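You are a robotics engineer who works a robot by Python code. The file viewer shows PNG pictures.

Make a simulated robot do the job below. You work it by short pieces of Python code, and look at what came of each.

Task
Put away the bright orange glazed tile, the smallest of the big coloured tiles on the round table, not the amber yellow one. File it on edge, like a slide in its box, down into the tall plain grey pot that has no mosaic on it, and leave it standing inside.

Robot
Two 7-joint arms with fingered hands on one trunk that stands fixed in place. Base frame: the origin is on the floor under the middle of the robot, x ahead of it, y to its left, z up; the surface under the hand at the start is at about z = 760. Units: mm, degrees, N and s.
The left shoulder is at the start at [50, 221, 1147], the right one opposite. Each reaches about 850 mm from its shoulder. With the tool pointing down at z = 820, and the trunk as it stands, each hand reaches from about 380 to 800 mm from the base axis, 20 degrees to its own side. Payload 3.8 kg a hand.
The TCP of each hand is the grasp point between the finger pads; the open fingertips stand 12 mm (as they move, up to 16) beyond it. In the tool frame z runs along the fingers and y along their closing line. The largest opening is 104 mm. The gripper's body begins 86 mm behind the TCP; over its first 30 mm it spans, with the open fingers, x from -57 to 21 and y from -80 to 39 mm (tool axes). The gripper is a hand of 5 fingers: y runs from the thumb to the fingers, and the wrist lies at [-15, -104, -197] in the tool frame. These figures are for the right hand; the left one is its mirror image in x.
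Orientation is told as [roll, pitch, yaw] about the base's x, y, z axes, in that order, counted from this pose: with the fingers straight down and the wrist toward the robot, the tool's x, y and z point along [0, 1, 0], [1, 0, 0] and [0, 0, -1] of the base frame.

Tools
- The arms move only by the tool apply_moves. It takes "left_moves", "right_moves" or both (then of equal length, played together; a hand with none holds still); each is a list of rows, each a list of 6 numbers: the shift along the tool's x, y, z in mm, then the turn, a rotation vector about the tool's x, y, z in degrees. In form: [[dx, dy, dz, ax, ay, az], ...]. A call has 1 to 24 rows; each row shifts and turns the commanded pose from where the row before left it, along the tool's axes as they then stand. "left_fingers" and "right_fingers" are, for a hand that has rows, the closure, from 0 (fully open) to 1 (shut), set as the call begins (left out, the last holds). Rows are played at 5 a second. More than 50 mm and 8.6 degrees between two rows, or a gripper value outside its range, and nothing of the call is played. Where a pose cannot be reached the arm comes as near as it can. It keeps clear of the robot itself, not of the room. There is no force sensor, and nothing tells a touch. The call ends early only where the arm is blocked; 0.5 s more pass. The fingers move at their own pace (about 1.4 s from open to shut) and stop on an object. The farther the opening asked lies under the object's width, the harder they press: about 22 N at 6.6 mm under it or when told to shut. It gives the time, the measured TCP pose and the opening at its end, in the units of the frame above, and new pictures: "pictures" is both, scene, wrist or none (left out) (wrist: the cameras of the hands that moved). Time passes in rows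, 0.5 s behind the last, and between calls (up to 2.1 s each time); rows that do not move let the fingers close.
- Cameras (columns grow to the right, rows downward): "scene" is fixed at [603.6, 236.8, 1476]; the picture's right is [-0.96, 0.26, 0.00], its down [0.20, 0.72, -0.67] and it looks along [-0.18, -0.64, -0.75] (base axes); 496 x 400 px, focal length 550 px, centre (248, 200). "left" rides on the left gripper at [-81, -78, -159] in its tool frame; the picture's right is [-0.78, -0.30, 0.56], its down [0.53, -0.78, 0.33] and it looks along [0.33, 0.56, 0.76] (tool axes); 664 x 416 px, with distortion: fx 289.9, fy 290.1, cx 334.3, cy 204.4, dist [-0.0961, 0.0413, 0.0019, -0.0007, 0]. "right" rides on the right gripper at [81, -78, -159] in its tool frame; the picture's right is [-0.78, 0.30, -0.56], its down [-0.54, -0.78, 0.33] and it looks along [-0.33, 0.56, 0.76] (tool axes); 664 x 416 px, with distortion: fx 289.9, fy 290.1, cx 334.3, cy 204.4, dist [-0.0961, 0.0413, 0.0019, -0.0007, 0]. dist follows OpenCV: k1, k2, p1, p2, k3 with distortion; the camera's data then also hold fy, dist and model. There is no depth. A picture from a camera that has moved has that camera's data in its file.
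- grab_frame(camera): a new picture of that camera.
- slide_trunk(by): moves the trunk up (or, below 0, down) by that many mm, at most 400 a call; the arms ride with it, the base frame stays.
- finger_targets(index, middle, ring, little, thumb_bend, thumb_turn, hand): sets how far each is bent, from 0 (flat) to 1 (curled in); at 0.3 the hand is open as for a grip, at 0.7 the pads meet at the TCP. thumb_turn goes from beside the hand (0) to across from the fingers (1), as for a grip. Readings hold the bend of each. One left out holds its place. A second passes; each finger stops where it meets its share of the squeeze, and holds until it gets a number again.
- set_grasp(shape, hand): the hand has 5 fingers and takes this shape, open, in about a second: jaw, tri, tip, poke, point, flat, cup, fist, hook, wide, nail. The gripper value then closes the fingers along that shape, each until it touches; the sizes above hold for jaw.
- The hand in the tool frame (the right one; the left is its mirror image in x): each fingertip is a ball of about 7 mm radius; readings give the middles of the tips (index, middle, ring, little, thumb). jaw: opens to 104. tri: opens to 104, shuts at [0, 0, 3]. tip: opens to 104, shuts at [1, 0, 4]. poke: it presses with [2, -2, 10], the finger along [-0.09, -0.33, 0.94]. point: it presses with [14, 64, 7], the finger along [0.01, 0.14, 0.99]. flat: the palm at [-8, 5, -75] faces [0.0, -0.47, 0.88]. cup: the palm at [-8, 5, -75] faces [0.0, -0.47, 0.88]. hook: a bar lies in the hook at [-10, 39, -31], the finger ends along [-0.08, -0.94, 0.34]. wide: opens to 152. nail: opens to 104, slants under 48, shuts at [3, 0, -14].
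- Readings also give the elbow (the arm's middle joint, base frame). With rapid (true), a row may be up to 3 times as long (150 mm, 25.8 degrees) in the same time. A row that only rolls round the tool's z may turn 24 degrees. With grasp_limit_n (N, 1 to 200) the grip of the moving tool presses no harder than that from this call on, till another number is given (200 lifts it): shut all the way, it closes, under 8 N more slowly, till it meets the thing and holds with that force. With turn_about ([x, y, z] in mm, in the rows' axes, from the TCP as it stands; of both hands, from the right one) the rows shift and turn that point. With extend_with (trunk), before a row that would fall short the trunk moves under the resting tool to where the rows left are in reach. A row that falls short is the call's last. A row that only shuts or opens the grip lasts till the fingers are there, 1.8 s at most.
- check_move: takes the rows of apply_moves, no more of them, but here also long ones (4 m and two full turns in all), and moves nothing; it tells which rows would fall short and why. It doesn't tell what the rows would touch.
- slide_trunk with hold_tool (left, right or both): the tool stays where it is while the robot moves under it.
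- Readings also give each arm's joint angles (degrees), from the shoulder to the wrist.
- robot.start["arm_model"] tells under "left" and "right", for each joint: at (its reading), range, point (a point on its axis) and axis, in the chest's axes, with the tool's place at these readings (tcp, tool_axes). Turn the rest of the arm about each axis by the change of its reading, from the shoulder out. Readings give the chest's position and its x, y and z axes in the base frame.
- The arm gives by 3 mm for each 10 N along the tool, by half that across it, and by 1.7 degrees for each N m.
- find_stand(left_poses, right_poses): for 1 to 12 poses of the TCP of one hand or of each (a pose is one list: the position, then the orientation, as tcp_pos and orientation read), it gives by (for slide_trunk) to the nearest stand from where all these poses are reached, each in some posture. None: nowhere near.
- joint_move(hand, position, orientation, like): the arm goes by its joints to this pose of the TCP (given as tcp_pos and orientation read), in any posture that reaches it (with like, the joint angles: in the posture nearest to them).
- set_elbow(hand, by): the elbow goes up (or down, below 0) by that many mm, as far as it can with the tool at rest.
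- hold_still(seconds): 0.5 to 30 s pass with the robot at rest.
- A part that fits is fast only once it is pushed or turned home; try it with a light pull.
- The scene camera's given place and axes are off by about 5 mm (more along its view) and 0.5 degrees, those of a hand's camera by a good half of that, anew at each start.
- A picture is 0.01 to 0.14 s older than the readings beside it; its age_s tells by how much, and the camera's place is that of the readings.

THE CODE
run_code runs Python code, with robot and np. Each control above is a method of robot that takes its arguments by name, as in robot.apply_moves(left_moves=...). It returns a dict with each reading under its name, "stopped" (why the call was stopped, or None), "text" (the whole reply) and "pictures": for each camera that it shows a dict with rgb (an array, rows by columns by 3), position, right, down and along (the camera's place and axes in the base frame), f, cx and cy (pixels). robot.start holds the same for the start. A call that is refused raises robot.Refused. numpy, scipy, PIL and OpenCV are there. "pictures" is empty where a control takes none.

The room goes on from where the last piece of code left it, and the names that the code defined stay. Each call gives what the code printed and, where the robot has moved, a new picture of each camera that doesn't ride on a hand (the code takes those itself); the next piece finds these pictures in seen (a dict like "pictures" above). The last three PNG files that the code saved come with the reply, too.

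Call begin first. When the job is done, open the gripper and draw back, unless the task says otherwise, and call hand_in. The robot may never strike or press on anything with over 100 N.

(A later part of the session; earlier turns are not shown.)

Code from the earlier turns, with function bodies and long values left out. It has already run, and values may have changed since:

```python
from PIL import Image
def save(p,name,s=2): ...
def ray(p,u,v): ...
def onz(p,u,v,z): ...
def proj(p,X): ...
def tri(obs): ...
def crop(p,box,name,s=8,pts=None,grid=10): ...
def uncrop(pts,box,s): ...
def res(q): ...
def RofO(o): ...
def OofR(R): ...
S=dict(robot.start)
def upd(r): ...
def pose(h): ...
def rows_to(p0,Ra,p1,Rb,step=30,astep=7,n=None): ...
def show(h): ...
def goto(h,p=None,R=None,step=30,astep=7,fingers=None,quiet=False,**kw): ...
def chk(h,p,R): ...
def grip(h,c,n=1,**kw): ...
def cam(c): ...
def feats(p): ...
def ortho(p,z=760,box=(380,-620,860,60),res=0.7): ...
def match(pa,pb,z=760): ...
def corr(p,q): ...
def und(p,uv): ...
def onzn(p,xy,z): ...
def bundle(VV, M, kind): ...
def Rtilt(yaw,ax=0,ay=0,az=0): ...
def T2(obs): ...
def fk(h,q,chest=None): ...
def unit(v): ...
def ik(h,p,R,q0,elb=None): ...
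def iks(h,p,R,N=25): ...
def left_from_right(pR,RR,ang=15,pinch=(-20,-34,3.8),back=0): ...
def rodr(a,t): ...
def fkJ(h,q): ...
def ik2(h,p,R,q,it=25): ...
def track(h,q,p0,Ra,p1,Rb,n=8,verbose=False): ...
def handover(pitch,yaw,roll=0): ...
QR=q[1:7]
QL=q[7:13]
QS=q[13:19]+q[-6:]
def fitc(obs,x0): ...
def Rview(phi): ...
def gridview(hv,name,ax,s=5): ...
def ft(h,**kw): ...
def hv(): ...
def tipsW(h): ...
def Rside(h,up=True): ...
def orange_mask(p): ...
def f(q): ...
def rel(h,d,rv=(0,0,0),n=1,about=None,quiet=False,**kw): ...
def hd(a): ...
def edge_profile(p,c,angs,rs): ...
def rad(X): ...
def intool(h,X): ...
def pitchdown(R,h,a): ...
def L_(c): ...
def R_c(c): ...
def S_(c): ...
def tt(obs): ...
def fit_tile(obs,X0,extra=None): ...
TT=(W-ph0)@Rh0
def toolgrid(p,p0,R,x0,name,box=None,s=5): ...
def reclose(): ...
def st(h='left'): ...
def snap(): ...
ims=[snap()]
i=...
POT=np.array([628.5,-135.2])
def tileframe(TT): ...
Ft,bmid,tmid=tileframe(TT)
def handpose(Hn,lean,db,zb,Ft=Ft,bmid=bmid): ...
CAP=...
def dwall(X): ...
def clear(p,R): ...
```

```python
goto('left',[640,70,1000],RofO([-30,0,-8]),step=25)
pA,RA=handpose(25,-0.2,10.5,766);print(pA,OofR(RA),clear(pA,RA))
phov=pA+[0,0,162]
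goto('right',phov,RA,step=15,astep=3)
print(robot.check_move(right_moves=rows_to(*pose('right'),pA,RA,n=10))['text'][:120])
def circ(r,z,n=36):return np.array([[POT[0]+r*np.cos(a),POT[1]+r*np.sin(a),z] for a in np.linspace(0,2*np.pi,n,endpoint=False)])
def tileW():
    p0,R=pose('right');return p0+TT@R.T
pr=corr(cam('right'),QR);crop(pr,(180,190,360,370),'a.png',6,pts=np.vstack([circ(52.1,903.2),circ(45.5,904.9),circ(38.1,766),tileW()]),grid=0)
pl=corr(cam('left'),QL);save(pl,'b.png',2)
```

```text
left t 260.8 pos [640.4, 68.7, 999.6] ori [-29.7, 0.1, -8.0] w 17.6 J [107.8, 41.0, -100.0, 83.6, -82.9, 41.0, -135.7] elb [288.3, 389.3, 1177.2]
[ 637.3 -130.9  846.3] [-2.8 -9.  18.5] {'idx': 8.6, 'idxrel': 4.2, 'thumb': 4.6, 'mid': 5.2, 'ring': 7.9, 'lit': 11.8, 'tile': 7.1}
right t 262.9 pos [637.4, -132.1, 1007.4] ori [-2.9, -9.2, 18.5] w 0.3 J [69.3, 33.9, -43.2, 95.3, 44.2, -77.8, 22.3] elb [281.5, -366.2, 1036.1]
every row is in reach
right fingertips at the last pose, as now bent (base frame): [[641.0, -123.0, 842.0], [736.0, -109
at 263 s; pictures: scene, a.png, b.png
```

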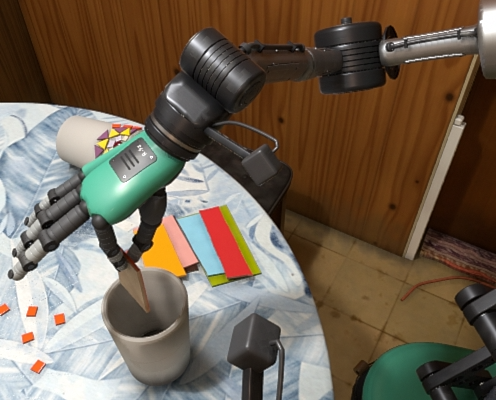

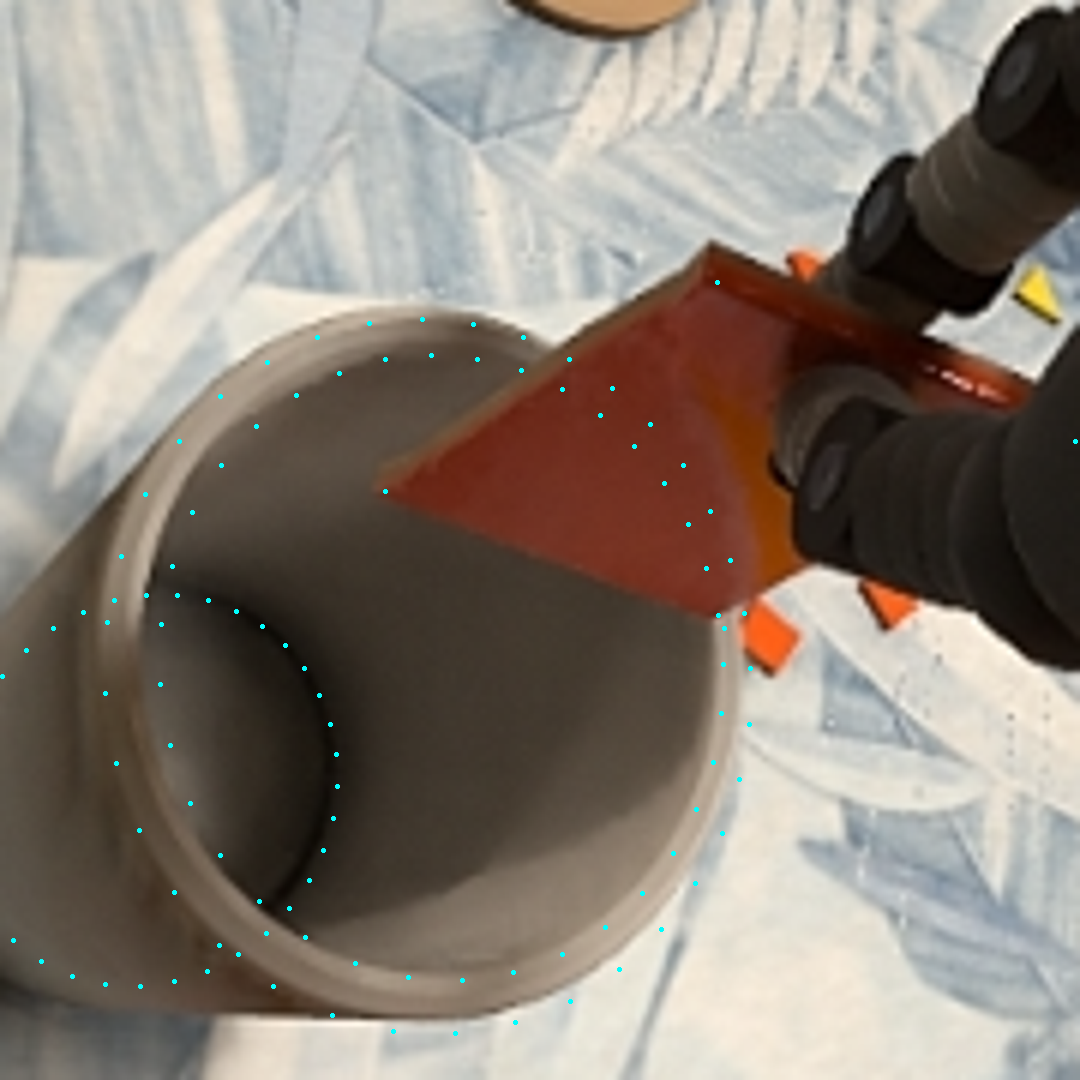

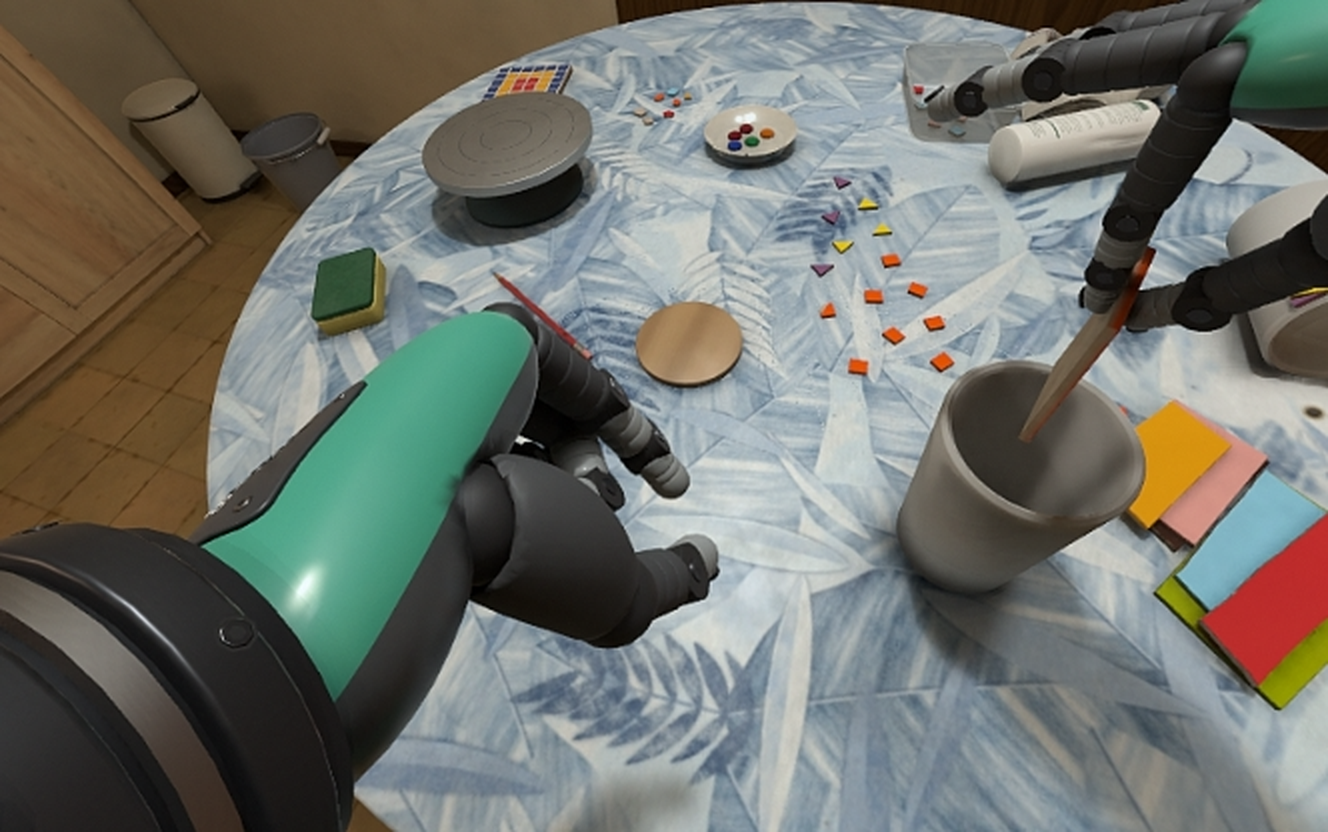

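```python
POT=np.array([628.3,-133.7]);pA,RA=handpose(25,-0.2,10.5,766)
goto('right',pA+[0,0,110],RA,step=12)
goto('right',pA+[0,0,55],RA,step=10)
RLt=RofO([-10,0,-10]);pc=np.array([615,-50,1110.]);pLt=pc-RLt@[-81,-78,-159];print(pLt)
r=chk('left',pLt,RLt)
if r['text'].startswith('every row'):goto('left',pLt,RLt,step=15,astep=5)
def camu(c):
    r=robot.grab_frame(camera=c)
    if 'right_tcp_pos' in r:upd(r)
    return corr(r['pictures'][c],{'left':QL,'right':QR,'scene':QS}[c])
pr=camu('right');crop(pr,(180,170,420,400),'a.png',5,pts=np.vstack([circ(52.1,903.2),circ(45.5,904.9),tileW()]),grid=0)
pl=camu('left');save(pl,'b.png',2)
```

```text
right t 264.3 pos [638.0, -130.3, 957.4] ori [-2.9, -9.2, 18.5] w 0.3 J [63.7, 34.5, -44.5, 95.7, 40.9, -72.4, 23.2] elb [270.2, -369.0, 1015.6]
right t 265.9 pos [635.2, -128.9, 899.0] ori [-2.5, -8.7, 18.4] w 0.3 J [58.5, 35.2, -47.0, 94.5, 37.7, -65.9, 24.4] elb [257.4, -370.5, 996.2]
[700.9 -12.2 939.4]
every row is in reach
left fingertips at the last pose, as now bent (base frame): [[713.0, -17.0, 938.0], [700.0, 5.0, 986.0], [699.0, 22.0, 991.0], [700.0, 34.0, 996.0], [684.0, -10.0, 938.0]]
left t 268.1 pos [698.5, -13.4, 940.1] ori [-9.7, -0.1, -10.0] w 17.6 J [105.2, 11.2, -105.8, 55.1, -92.4, 46.8, -137.3] elb [342.2, 249.1, 1170.3]
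at 268 s; pictures: scene, a.png, b.png
```

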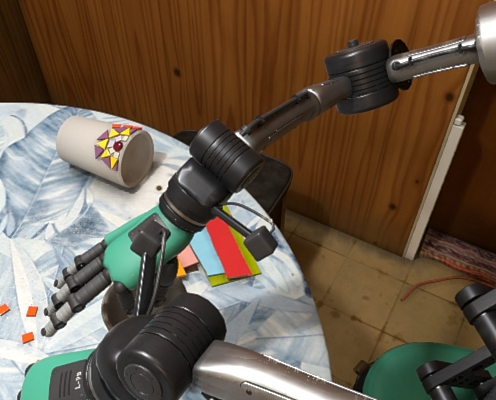

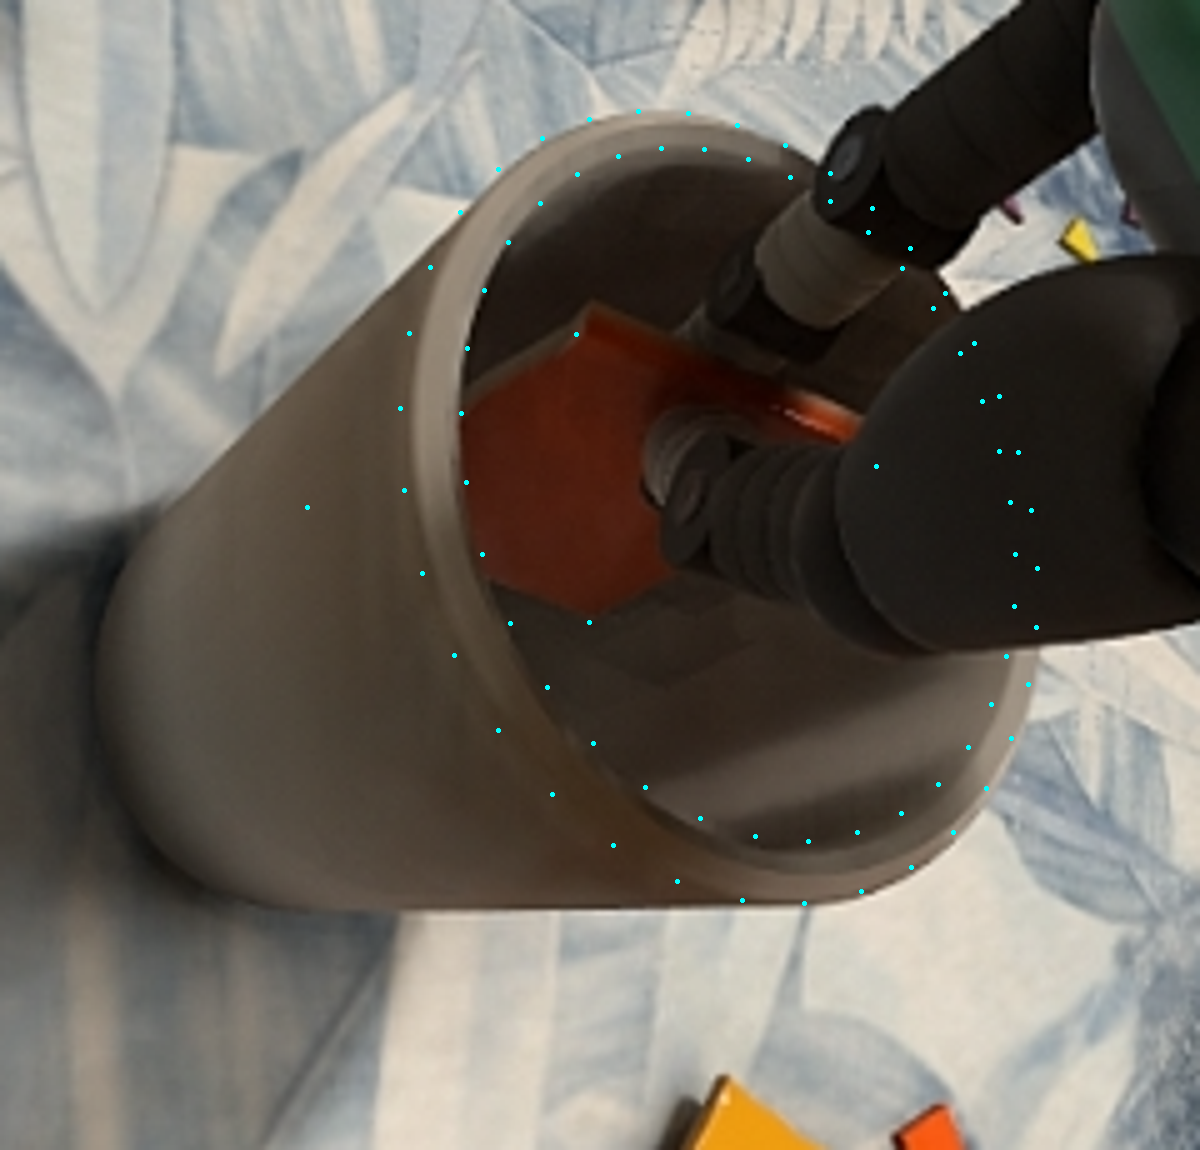

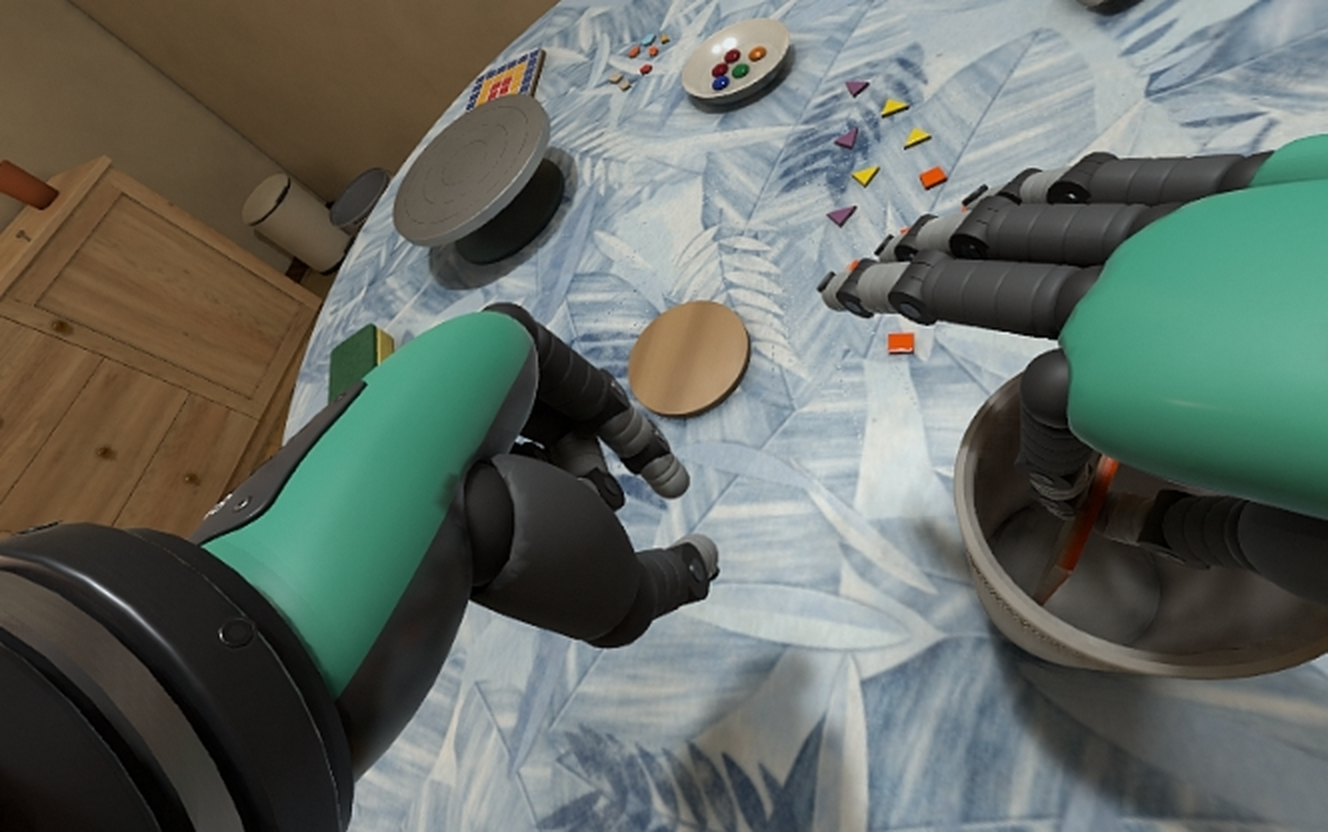

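```python
goto('right',pA+[0,0,28],RA,step=7)
goto('right',pA+[0,0,6],RA,step=6)
RLt=RofO([-20,0,-10]);pc=np.array([612,-58,1090.]);pLt=pc-RLt@[-81,-78,-159];print(pLt)
goto('left',pLt,RLt,step=10,astep=4)
pr=camu('right');crop(pr,(200,130,460,400),'a.png',4,pts=np.vstack([circ(52.1,903.2),circ(45.5,904.9),tileW()]),grid=0)
pl=camu('left');save(pl,'b.png',2)
def bright(name,g=0.6):
    im=np.array(Image.open(name)).astype(float);Image.fromarray((255*(im/255)**g).astype(np.uint8)).save(name)
crop(pl,(430,160,664,370),'c.png',5,pts=np.vstack([circ(45.5,904.9),circ(38.1,766),tileW()]),grid=0);bright('c.png');bright('a.png')
print(clear(*pose('right')));st('right')
```

```text
right t 269.1 pos [635.5, -129.9, 875.7] ori [-3.2, -8.8, 18.5] w 0.3 J [56.6, 34.8, -47.9, 93.2, 35.7, -63.3, 24.4] elb [253.6, -369.1, 989.4]
right t 270.3 pos [637.9, -129.8, 852.4] ori [-2.8, -9.1, 18.4] w 0.3 J [54.7, 34.3, -48.4, 91.3, 34.2, -59.9, 24.4] elb [249.3, -367.6, 981.9]
[692.6 -50.1 912.9]
left t 271.7 pos [695.2, -48.8, 913.2] ori [-20.3, 0.1, -9.9] w 17.6 J [99.2, 10.3, -102.2, 52.8, -89.3, 40.0, -137.4] elb [339.8, 244.9, 1141.9]
{'idx': 9.3, 'idxrel': 4.4, 'thumb': 6.7, 'mid': 11.3, 'ring': 13.9, 'lit': 17.7, 'tile': 6.3}
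     0.3 [0.68, 0.0, 0.03, 0.02, 0.73, 0.99] [6.4, 6.0, 4.5] [3.9, -7.0, 3.0]
at 272 s; pictures: scene, b.png, c.png, a.png
```

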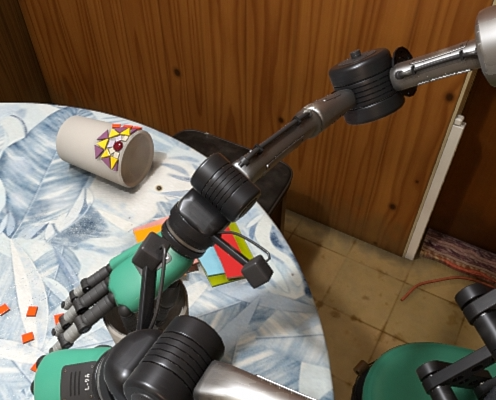

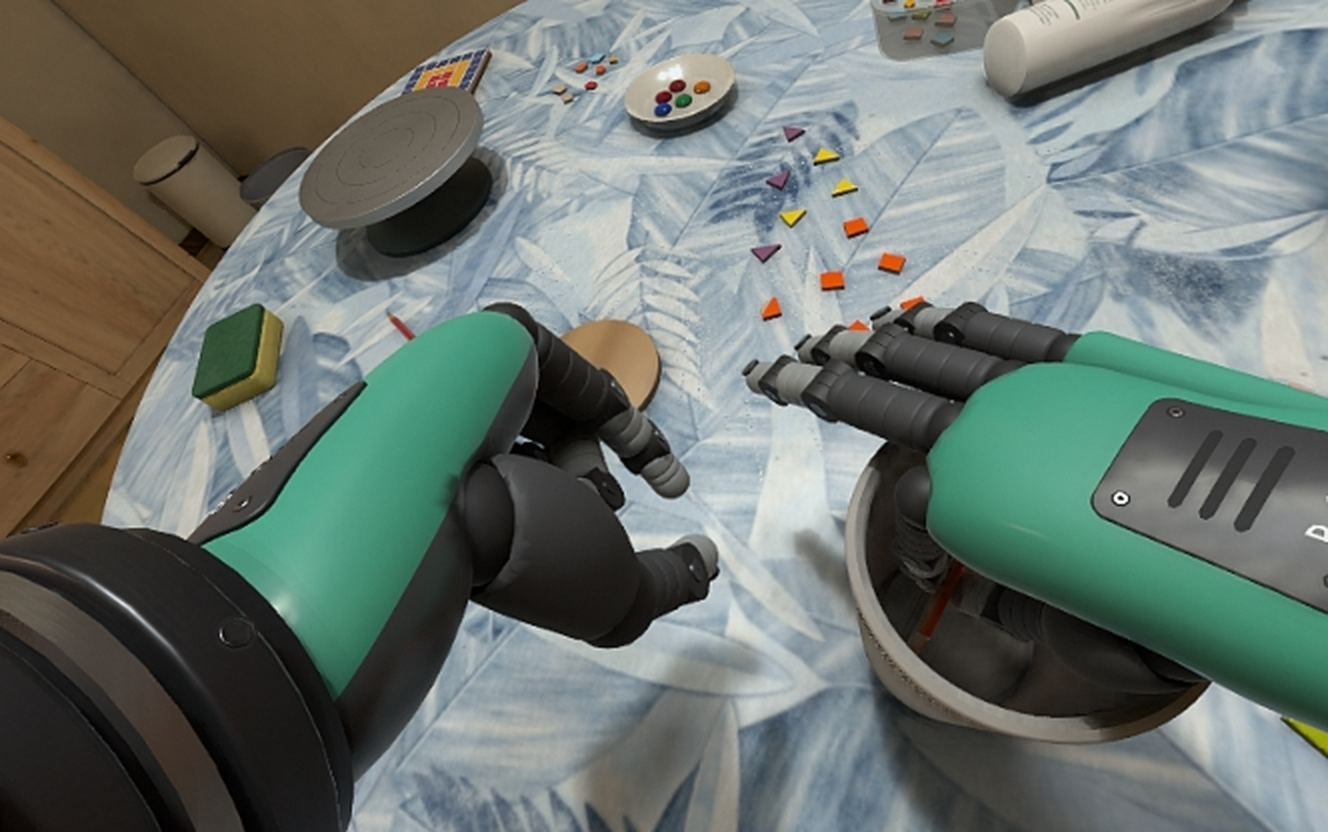

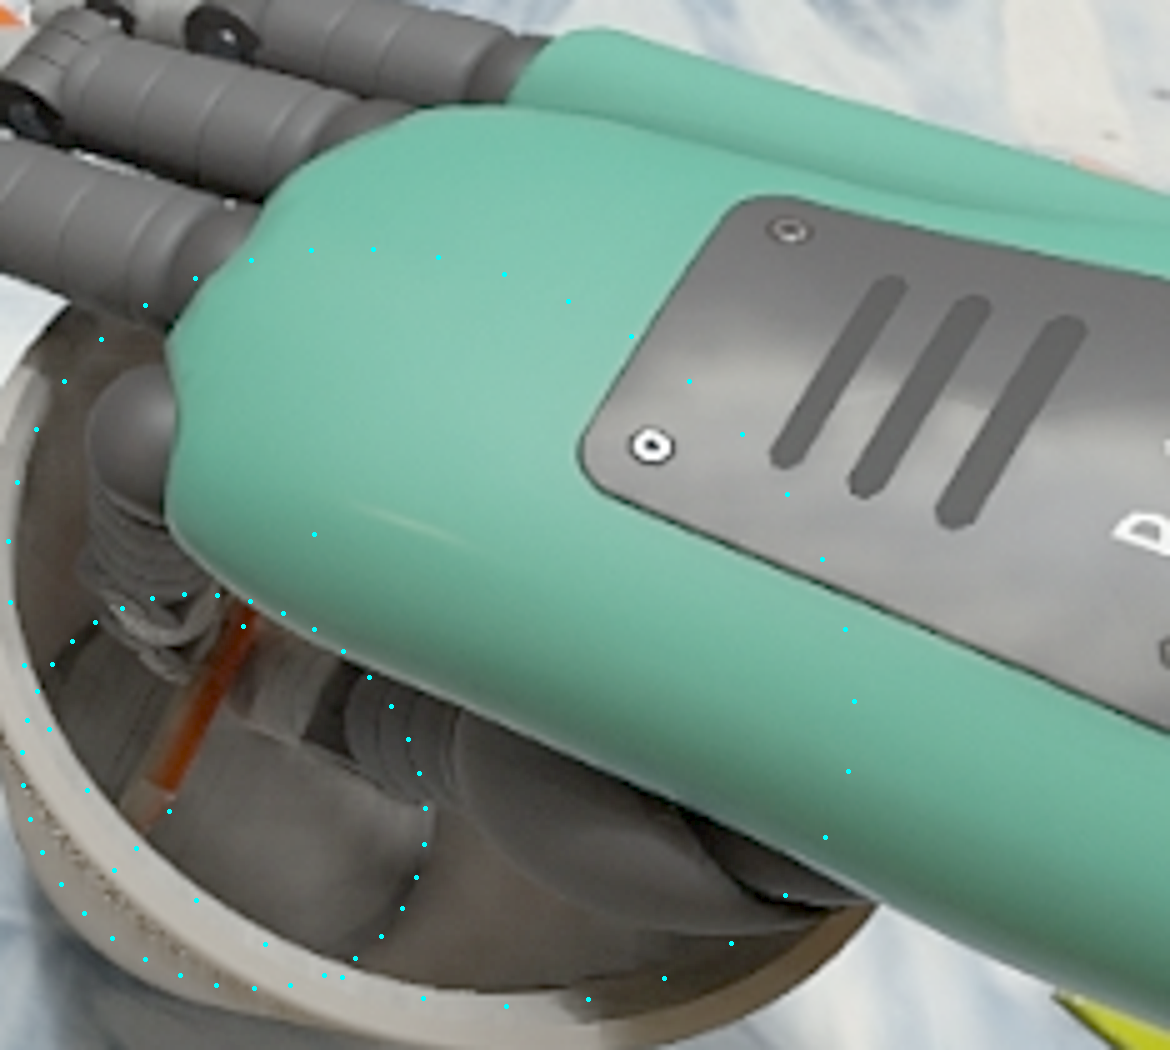

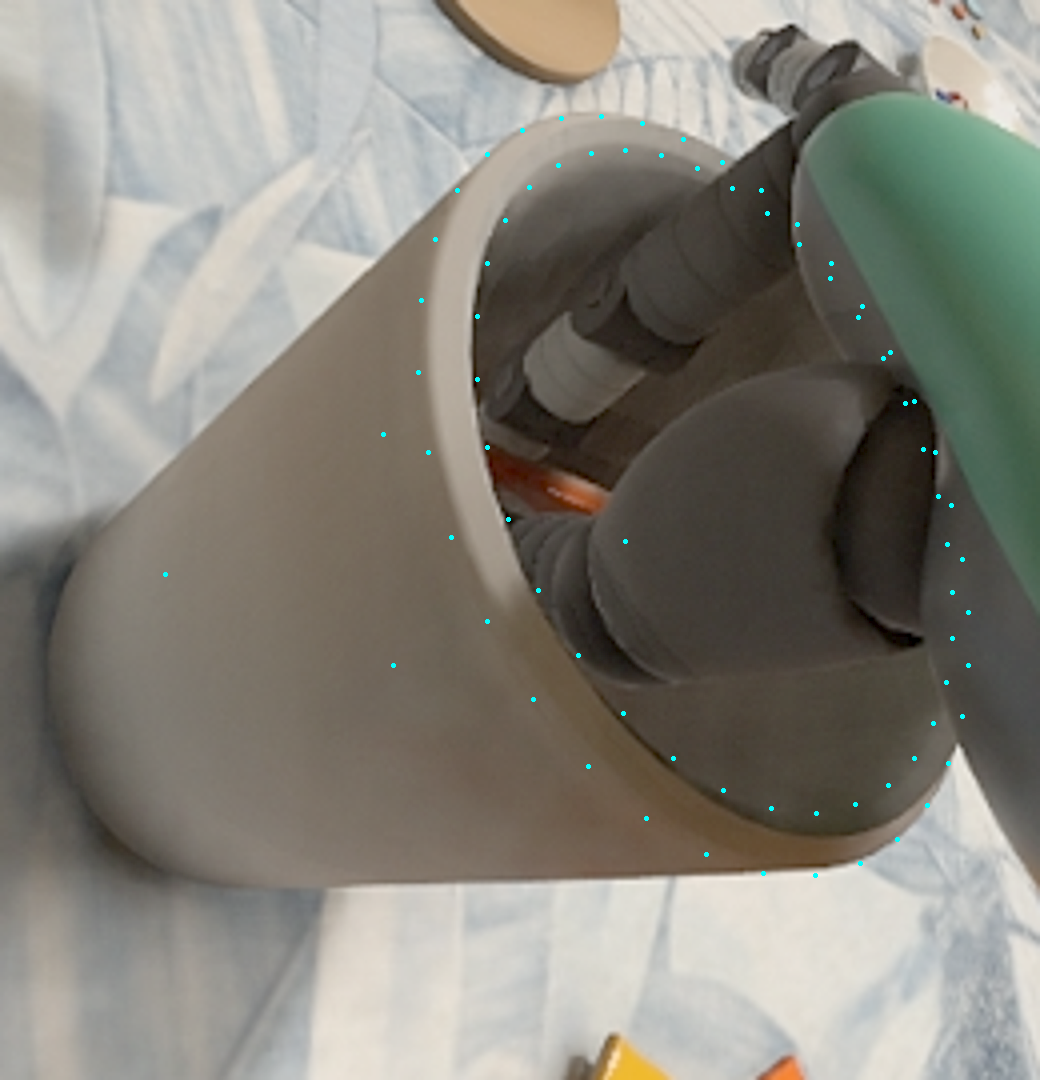

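```python
ims=[];ims2=[]
def snaps():
    global pr,pl
    pr=camu('right');pl=camu('left');ims.append(pr['rgb'][200:290,305:385]);ims2.append(pl['rgb'][255:345,435:515])
def sheet():
    a=np.vstack([np.hstack(ims),np.hstack(ims2)]);a=(255*(a/255.)**0.55).astype(np.uint8);s=min(5,1500/a.shape[1])
    Image.fromarray(a).resize((int(a.shape[1]*s),int(a.shape[0]*s)),Image.BICUBIC).save('a.png')
snaps()
for dz in [2.5,2,1.5,1.5]:
    rel('right',[0,0,-dz]);snaps()
sheet()
```

```text
right [637.8, -128.8, 849.5] [-2.8, -9.1, 18.4] w 0.3 [6.4, 6.0, 4.5] [-11.0, 105.9, -18.5] [3.9, -7.0, 3.0]
right [638.4, -130.5, 848.9] [-2.8, -9.1, 18.4] w 0.3 [6.4, 6.0, 4.5] [-11.0, 105.9, -18.5] [3.9, -7.0, 3.0]
right [638.7, -130.4, 848.6] [-2.8, -9.2, 18.4] w 0.3 [6.4, 6.0, 4.5] [-11.0, 105.9, -18.5] [3.9, -7.0, 3.0]
right [638.6, -130.6, 848.4] [-2.8, -9.2, 18.4] w 0.3 [6.4, 6.0, 4.5] [-11.0, 105.9, -18.5] [3.9, -7.0, 3.0]
at 274 s; pictures: scene, a.png
```

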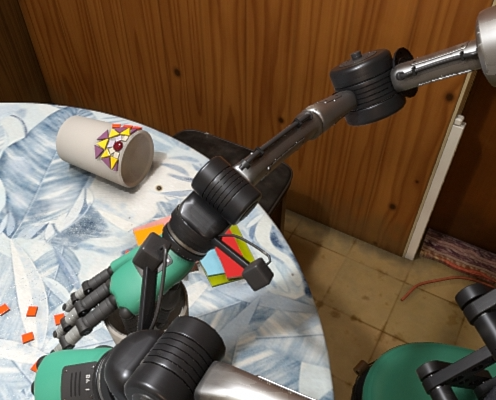

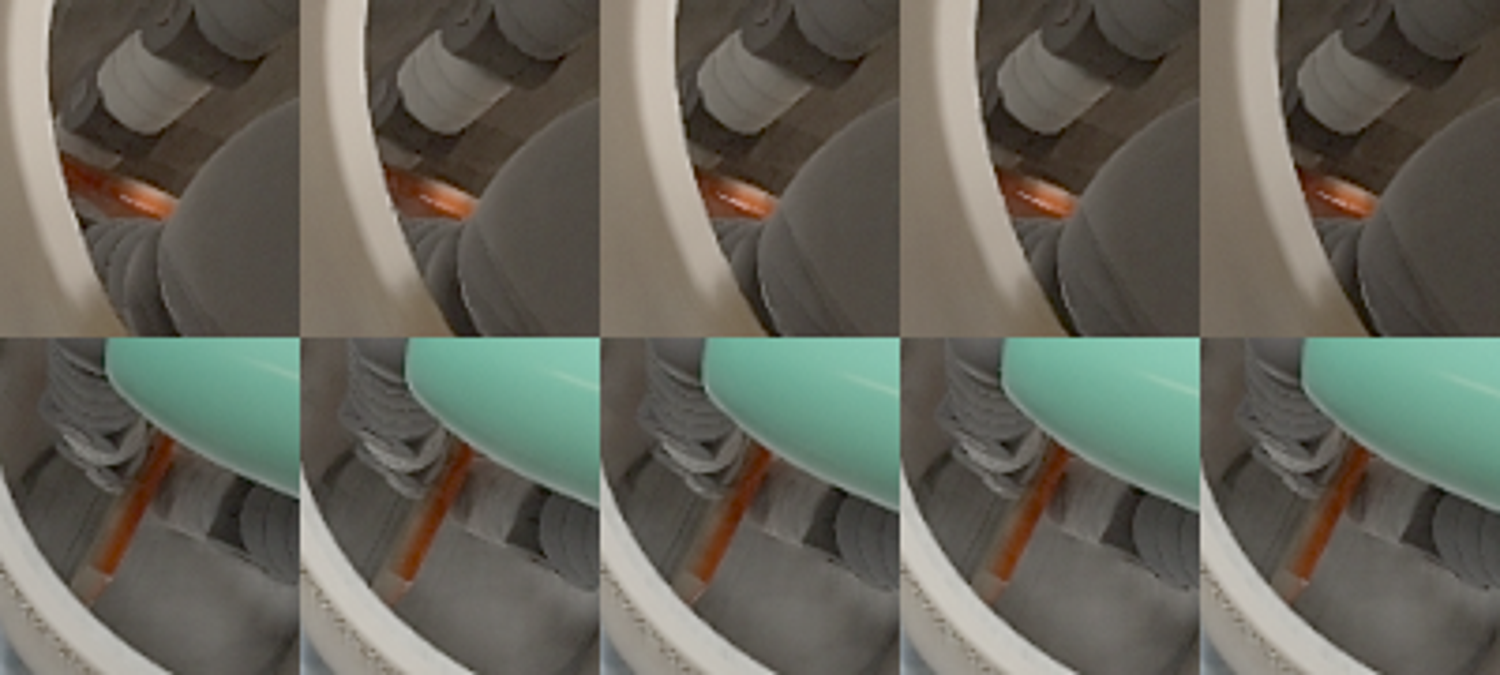

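```python
ims=[];ims2=[];snaps()
rel('right',[0,0,1.2]);snaps()
tW=hd(25+90)
for i in range(2):
    rel('right',hd(25)*3.3,rv=-tW*2.3,n=3,about=[5,0,3.5]);snaps()
    p_,R_=pose('right');print('top',round(((p_+R_@tmid)[:2]-POT)@hd(25)[:2],1),clear(p_,R_))
sheet()
crop(pl,(430,230,560,370),'c.png',8,pts=np.vstack([circ(45.5,904.9),circ(38.1,766),tileW()]),grid=10);bright('c.png')
```

```text
right [638.4, -130.7, 848.5] [-2.7, -9.2, 18.4] w 0.3 [6.4, 6.0, 4.5] [-11.0, 105.9, -18.5] [3.9, -7.0, 3.0]
right [640.6, -127.9, 847.2] [-2.4, -11.1, 18.4] w 0.3 [6.4, 6.0, 4.5] [-11.0, 105.9, -18.5] [3.9, -7.0, 3.0]
top 13.9 {'idx': 7.4, 'idxrel': 2.1, 'thumb': 6.2, 'mid': 8.0, 'ring': 10.4, 'lit': 13.8, 'tile': 3.7}
right [644.5, -125.9, 847.0] [-2.2, -13.4, 18.4] w 0.3 [7.3, 6.9, 5.3] [-11.0, 105.9, -18.5] [4.2, -7.1, 1.8]
top 18.0 {'idx': 4.9, 'idxrel': -0.7, 'thumb': 7.5, 'mid': 9.9, 'ring': 11.9, 'lit': 14.6, 'tile': 0.9}
at 276 s; pictures: scene, a.png, c.png
```

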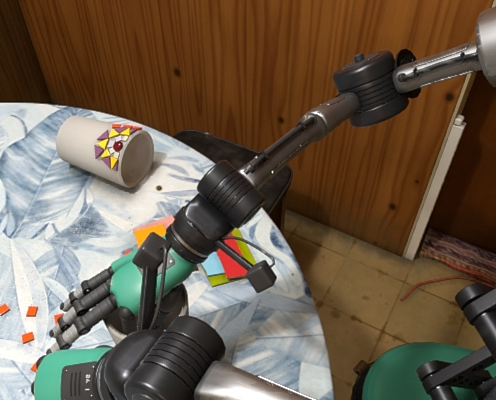

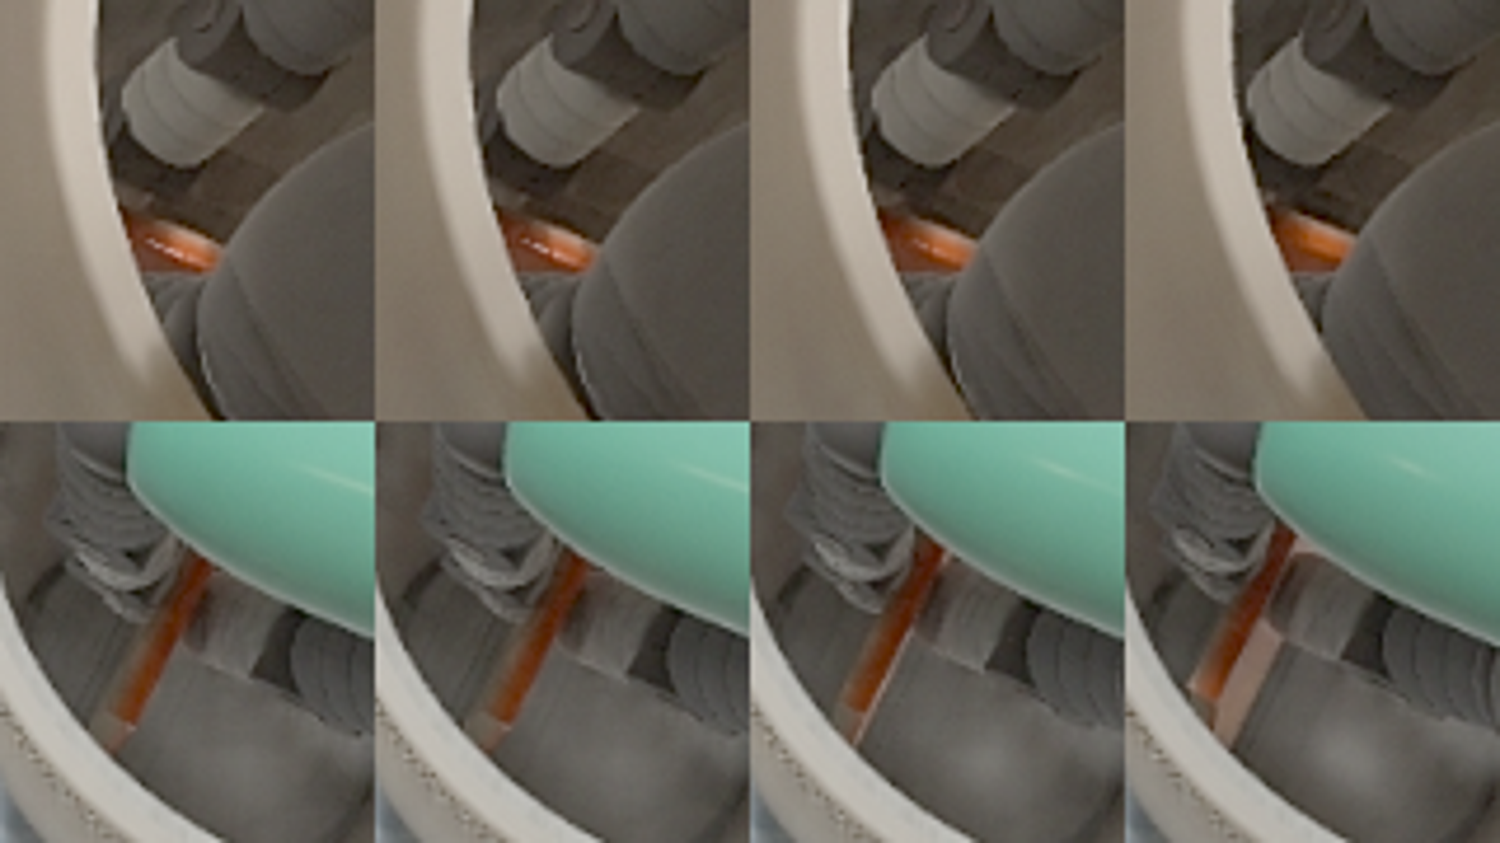

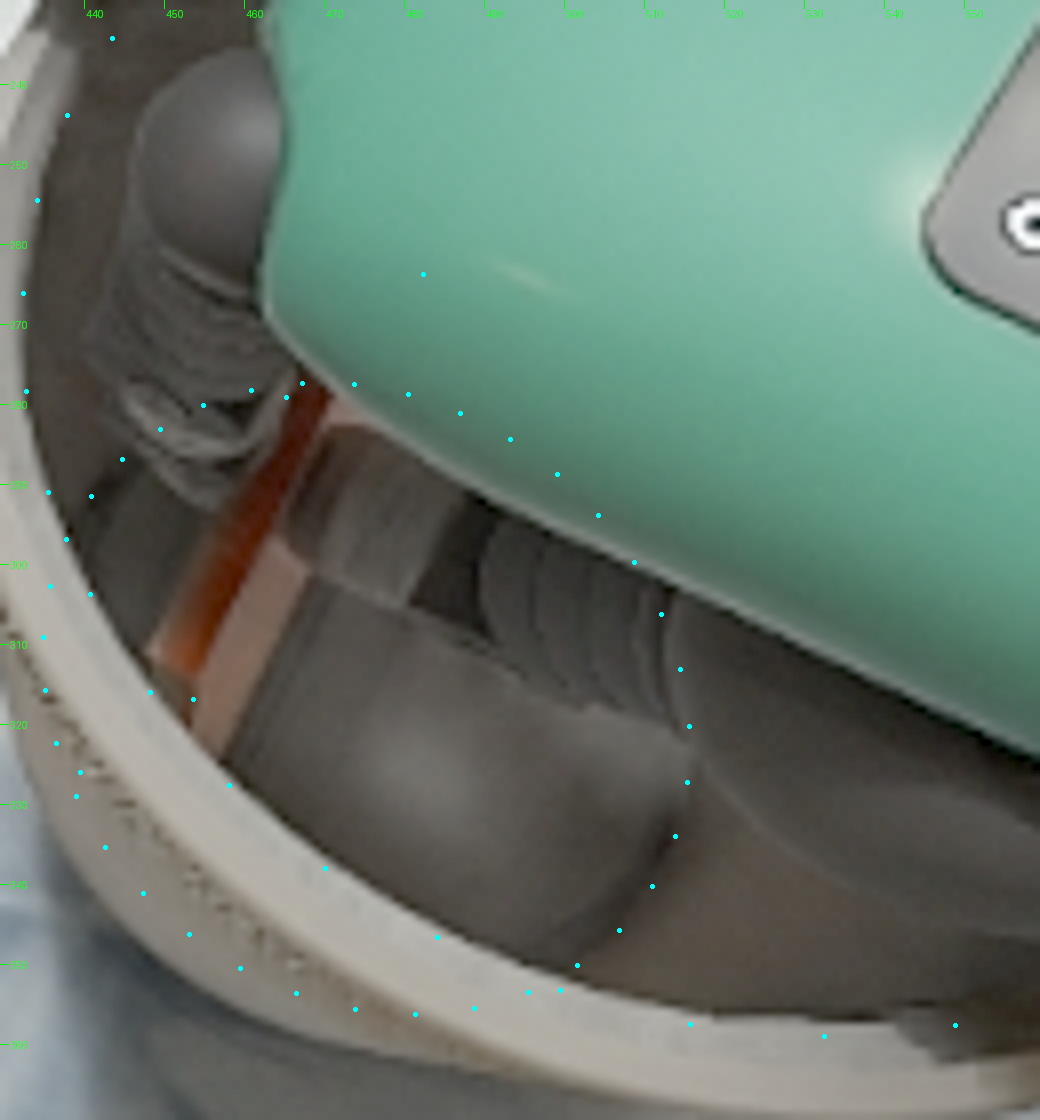

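```python
def noff(p,c,z,box=(430,230),s=8):
    X=onz(p,*uncrop([c],box,s)[0],z);d=X[:2]-POT;return round(float(d@hd(25)[:2]),1),round(float(d@hd(115)[:2]),1)
print('top front',[noff(pl,c,852) for c in [(197,675),(250,570),(330,400)]])
print('foot front',[noff(pl,c,766.5) for c in [(222,758),(268,668),(315,580)]])
print('floor rim',[np.hypot(*noff(pl,c,766)).round(1) for c in [(560,925),(665,830),(105,490)]],[noff(pl,c,766) for c in [(560,925),(665,830),(105,490)]])
print('inner rim',[np.hypot(*noff(pl,c,904.9)).round(1) for c in [(25,330),(70,545),(230,775),(440,935),(740,1015)]])
```

```text
top front [(16.8, 27.5), (17.1, 16.2), (17.9, -2.6)]
foot front [(9.4, 17.4), (9.6, 4.5), (9.5, -8.5)]
floor rim [np.float64(33.7), np.float64(36.9), np.float64(37.1)] [(-31.1, 13.1), (-36.7, -3.4), (36.8, -5.0)]
inner rim [np.float64(45.3), np.float64(45.3), np.float64(45.0), np.float64(45.3), np.float64(44.5)]
at 276 s; pictures: none, as the robot has not moved
```

```python
ims=[];ims2=[]
rel('right',[0,0,0],rv=-tW*1.5,n=2,about=[5,0,3.5]);snaps()
upd(robot.finger_targets(hand='right',index=0.69,thumb_bend=0.68));st('right');snaps()
for i in range(2):
    upd(robot.hold_still(seconds=1.0));st('right');snaps()
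show('right');sheet()
crop(pl,(430,230,560,370),'c.png',8,pts=np.vstack([circ(45.5,904.9),circ(38.1,766)]),grid=10);bright('c.png')
```

```text
right [644.5, -125.9, 846.9] [-2.0, -15.0, 18.4] w 0.3 [7.3, 6.9, 5.3] [-11.0, 105.9, -18.5] [4.2, -7.1, 1.8]
     11.0 [0.64, 0.0, 0.03, 0.0, 0.34, 0.99] [5.9, 10.4, 5.7] [3.5, -16.2, 3.4]
     14.3 [0.64, 0.0, 0.03, 0.0, 0.33, 0.99] [5.9, 10.4, 5.7] [2.8, -18.8, 4.0]
     14.1 [0.64, 0.0, 0.03, 0.0, 0.33, 0.99] [5.9, 10.4, 5.7] [2.8, -18.8, 4.0]
right t 279.6 pos [644.4, -126.9, 845.5] ori [-2.0, -15.2, 18.5] w 14.1 J [50.7, 35.3, -47.3, 92.7, 29.6, -52.4, 26.8] elb [235.2, -373.4, 972.7]
at 280 s; pictures: scene, a.png, c.png
```

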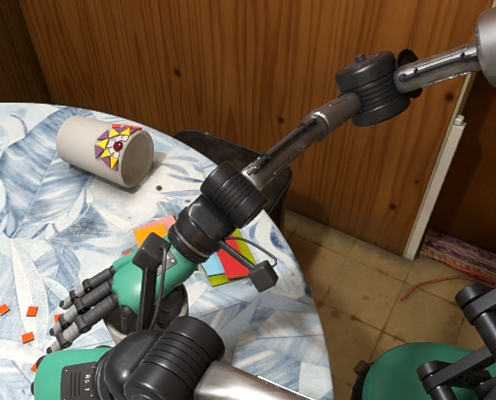

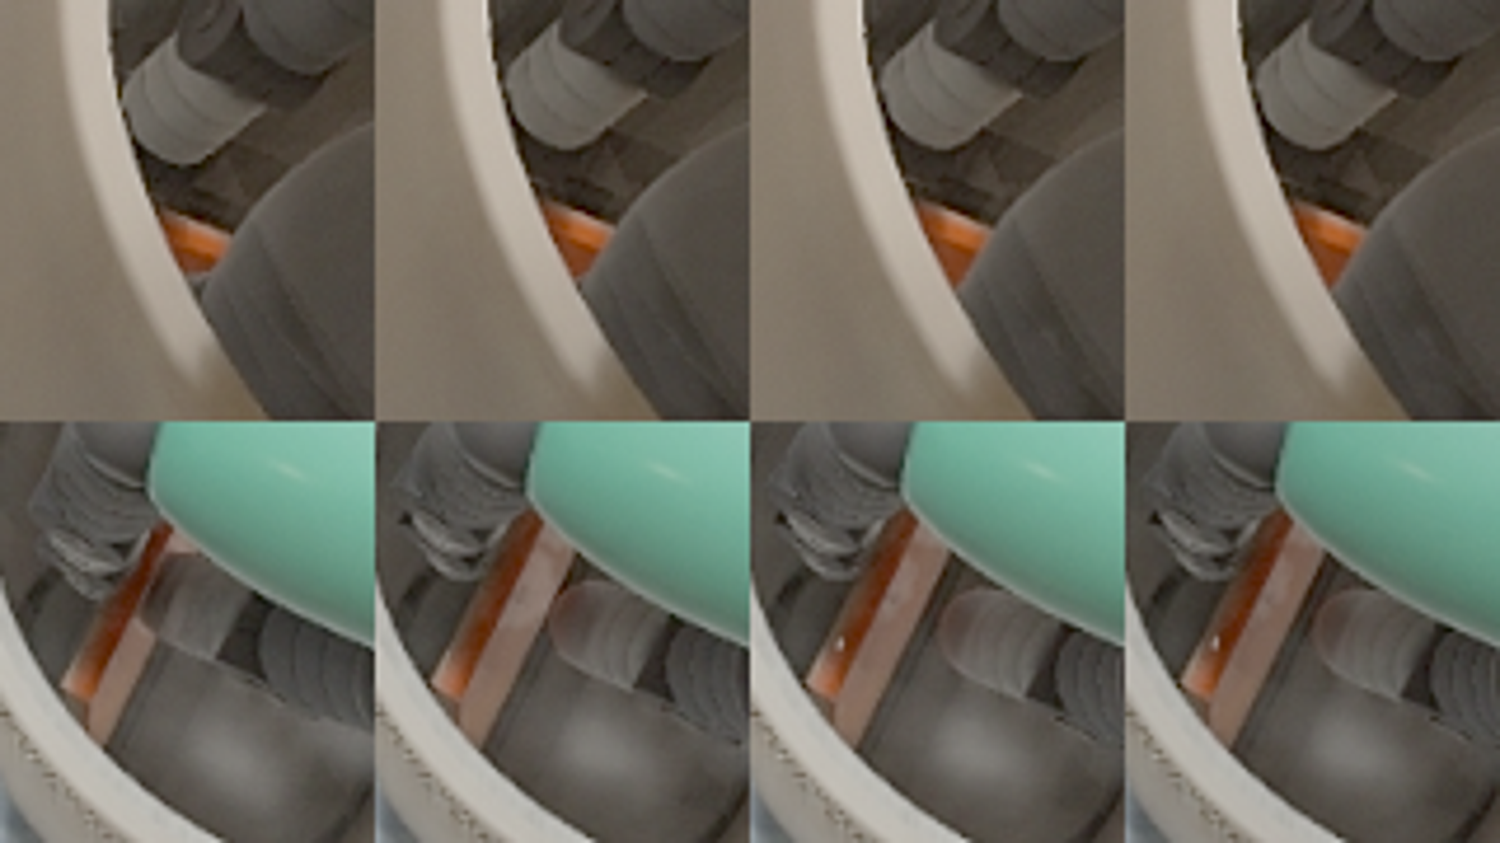

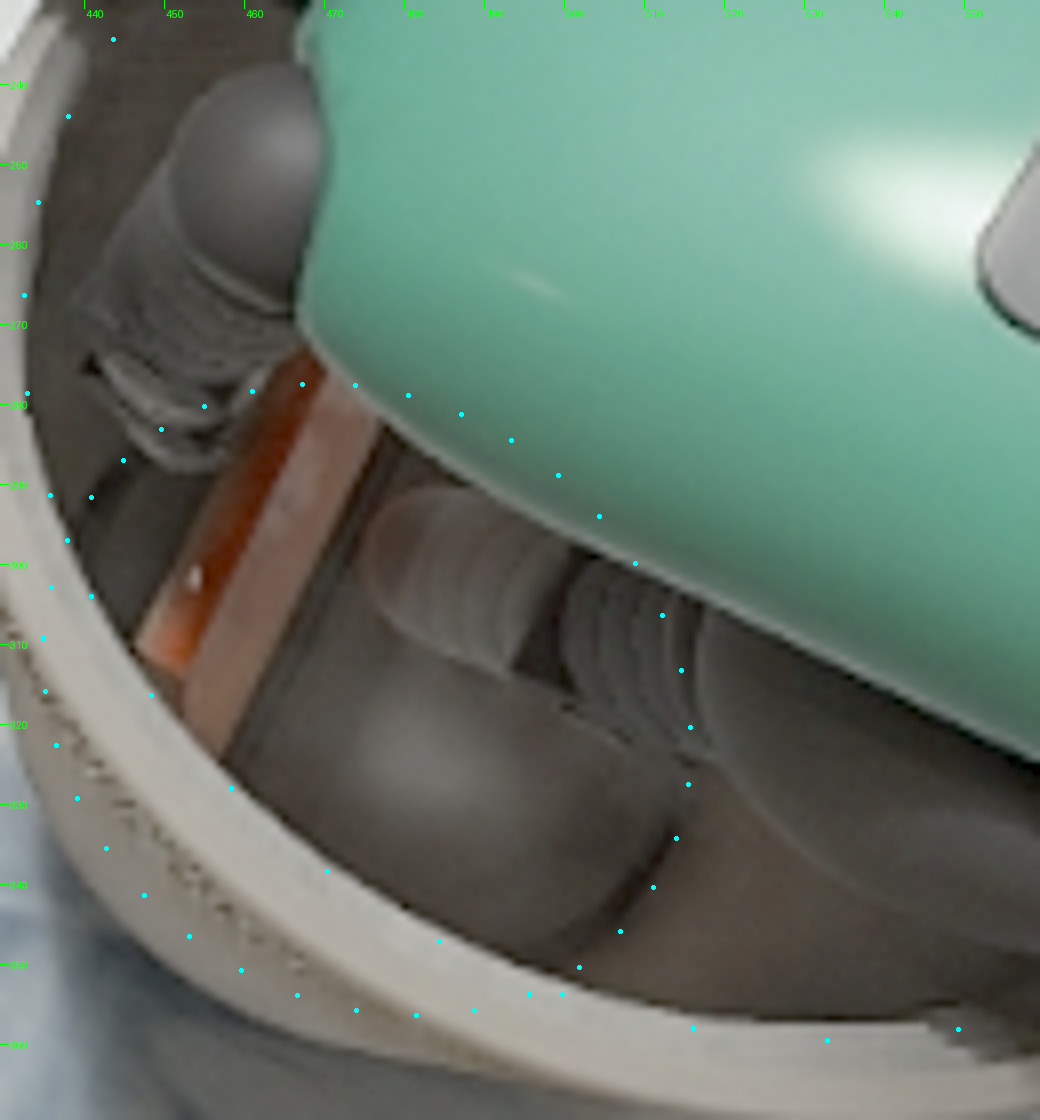

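```python
ims=[];ims2=[]
for dz in [8,6,6,10]:
    rel('right',[0,0,dz],n=6);snaps()
sheet()
crop(pl,(420,230,560,370),'c.png',7,pts=np.vstack([circ(45.5,904.9),circ(38.1,766)]),grid=10);bright('c.png')
```

```text
right [644.8, -127.3, 852.4] [-2.0, -15.2, 18.5] w 14.1 [5.9, 10.4, 5.7] [-11.0, 105.9, -18.5] [2.8, -18.8, 4.0]
right [644.9, -127.2, 860.5] [-2.0, -15.2, 18.5] w 14.1 [5.9, 10.4, 5.7] [-11.0, 105.9, -18.5] [2.8, -18.8, 4.0]
right [644.5, -126.2, 866.9] [-2.0, -15.2, 18.5] w 14.1 [5.9, 10.4, 5.7] [-11.0, 105.9, -18.5] [2.8, -18.8, 4.0]
right [644.0, -127.1, 875.7] [-2.0, -15.2, 18.5] w 14.1 [5.9, 10.4, 5.7] [-11.0, 105.9, -18.5] [2.8, -18.8, 4.0]
at 286 s; pictures: scene, a.png, c.png
```

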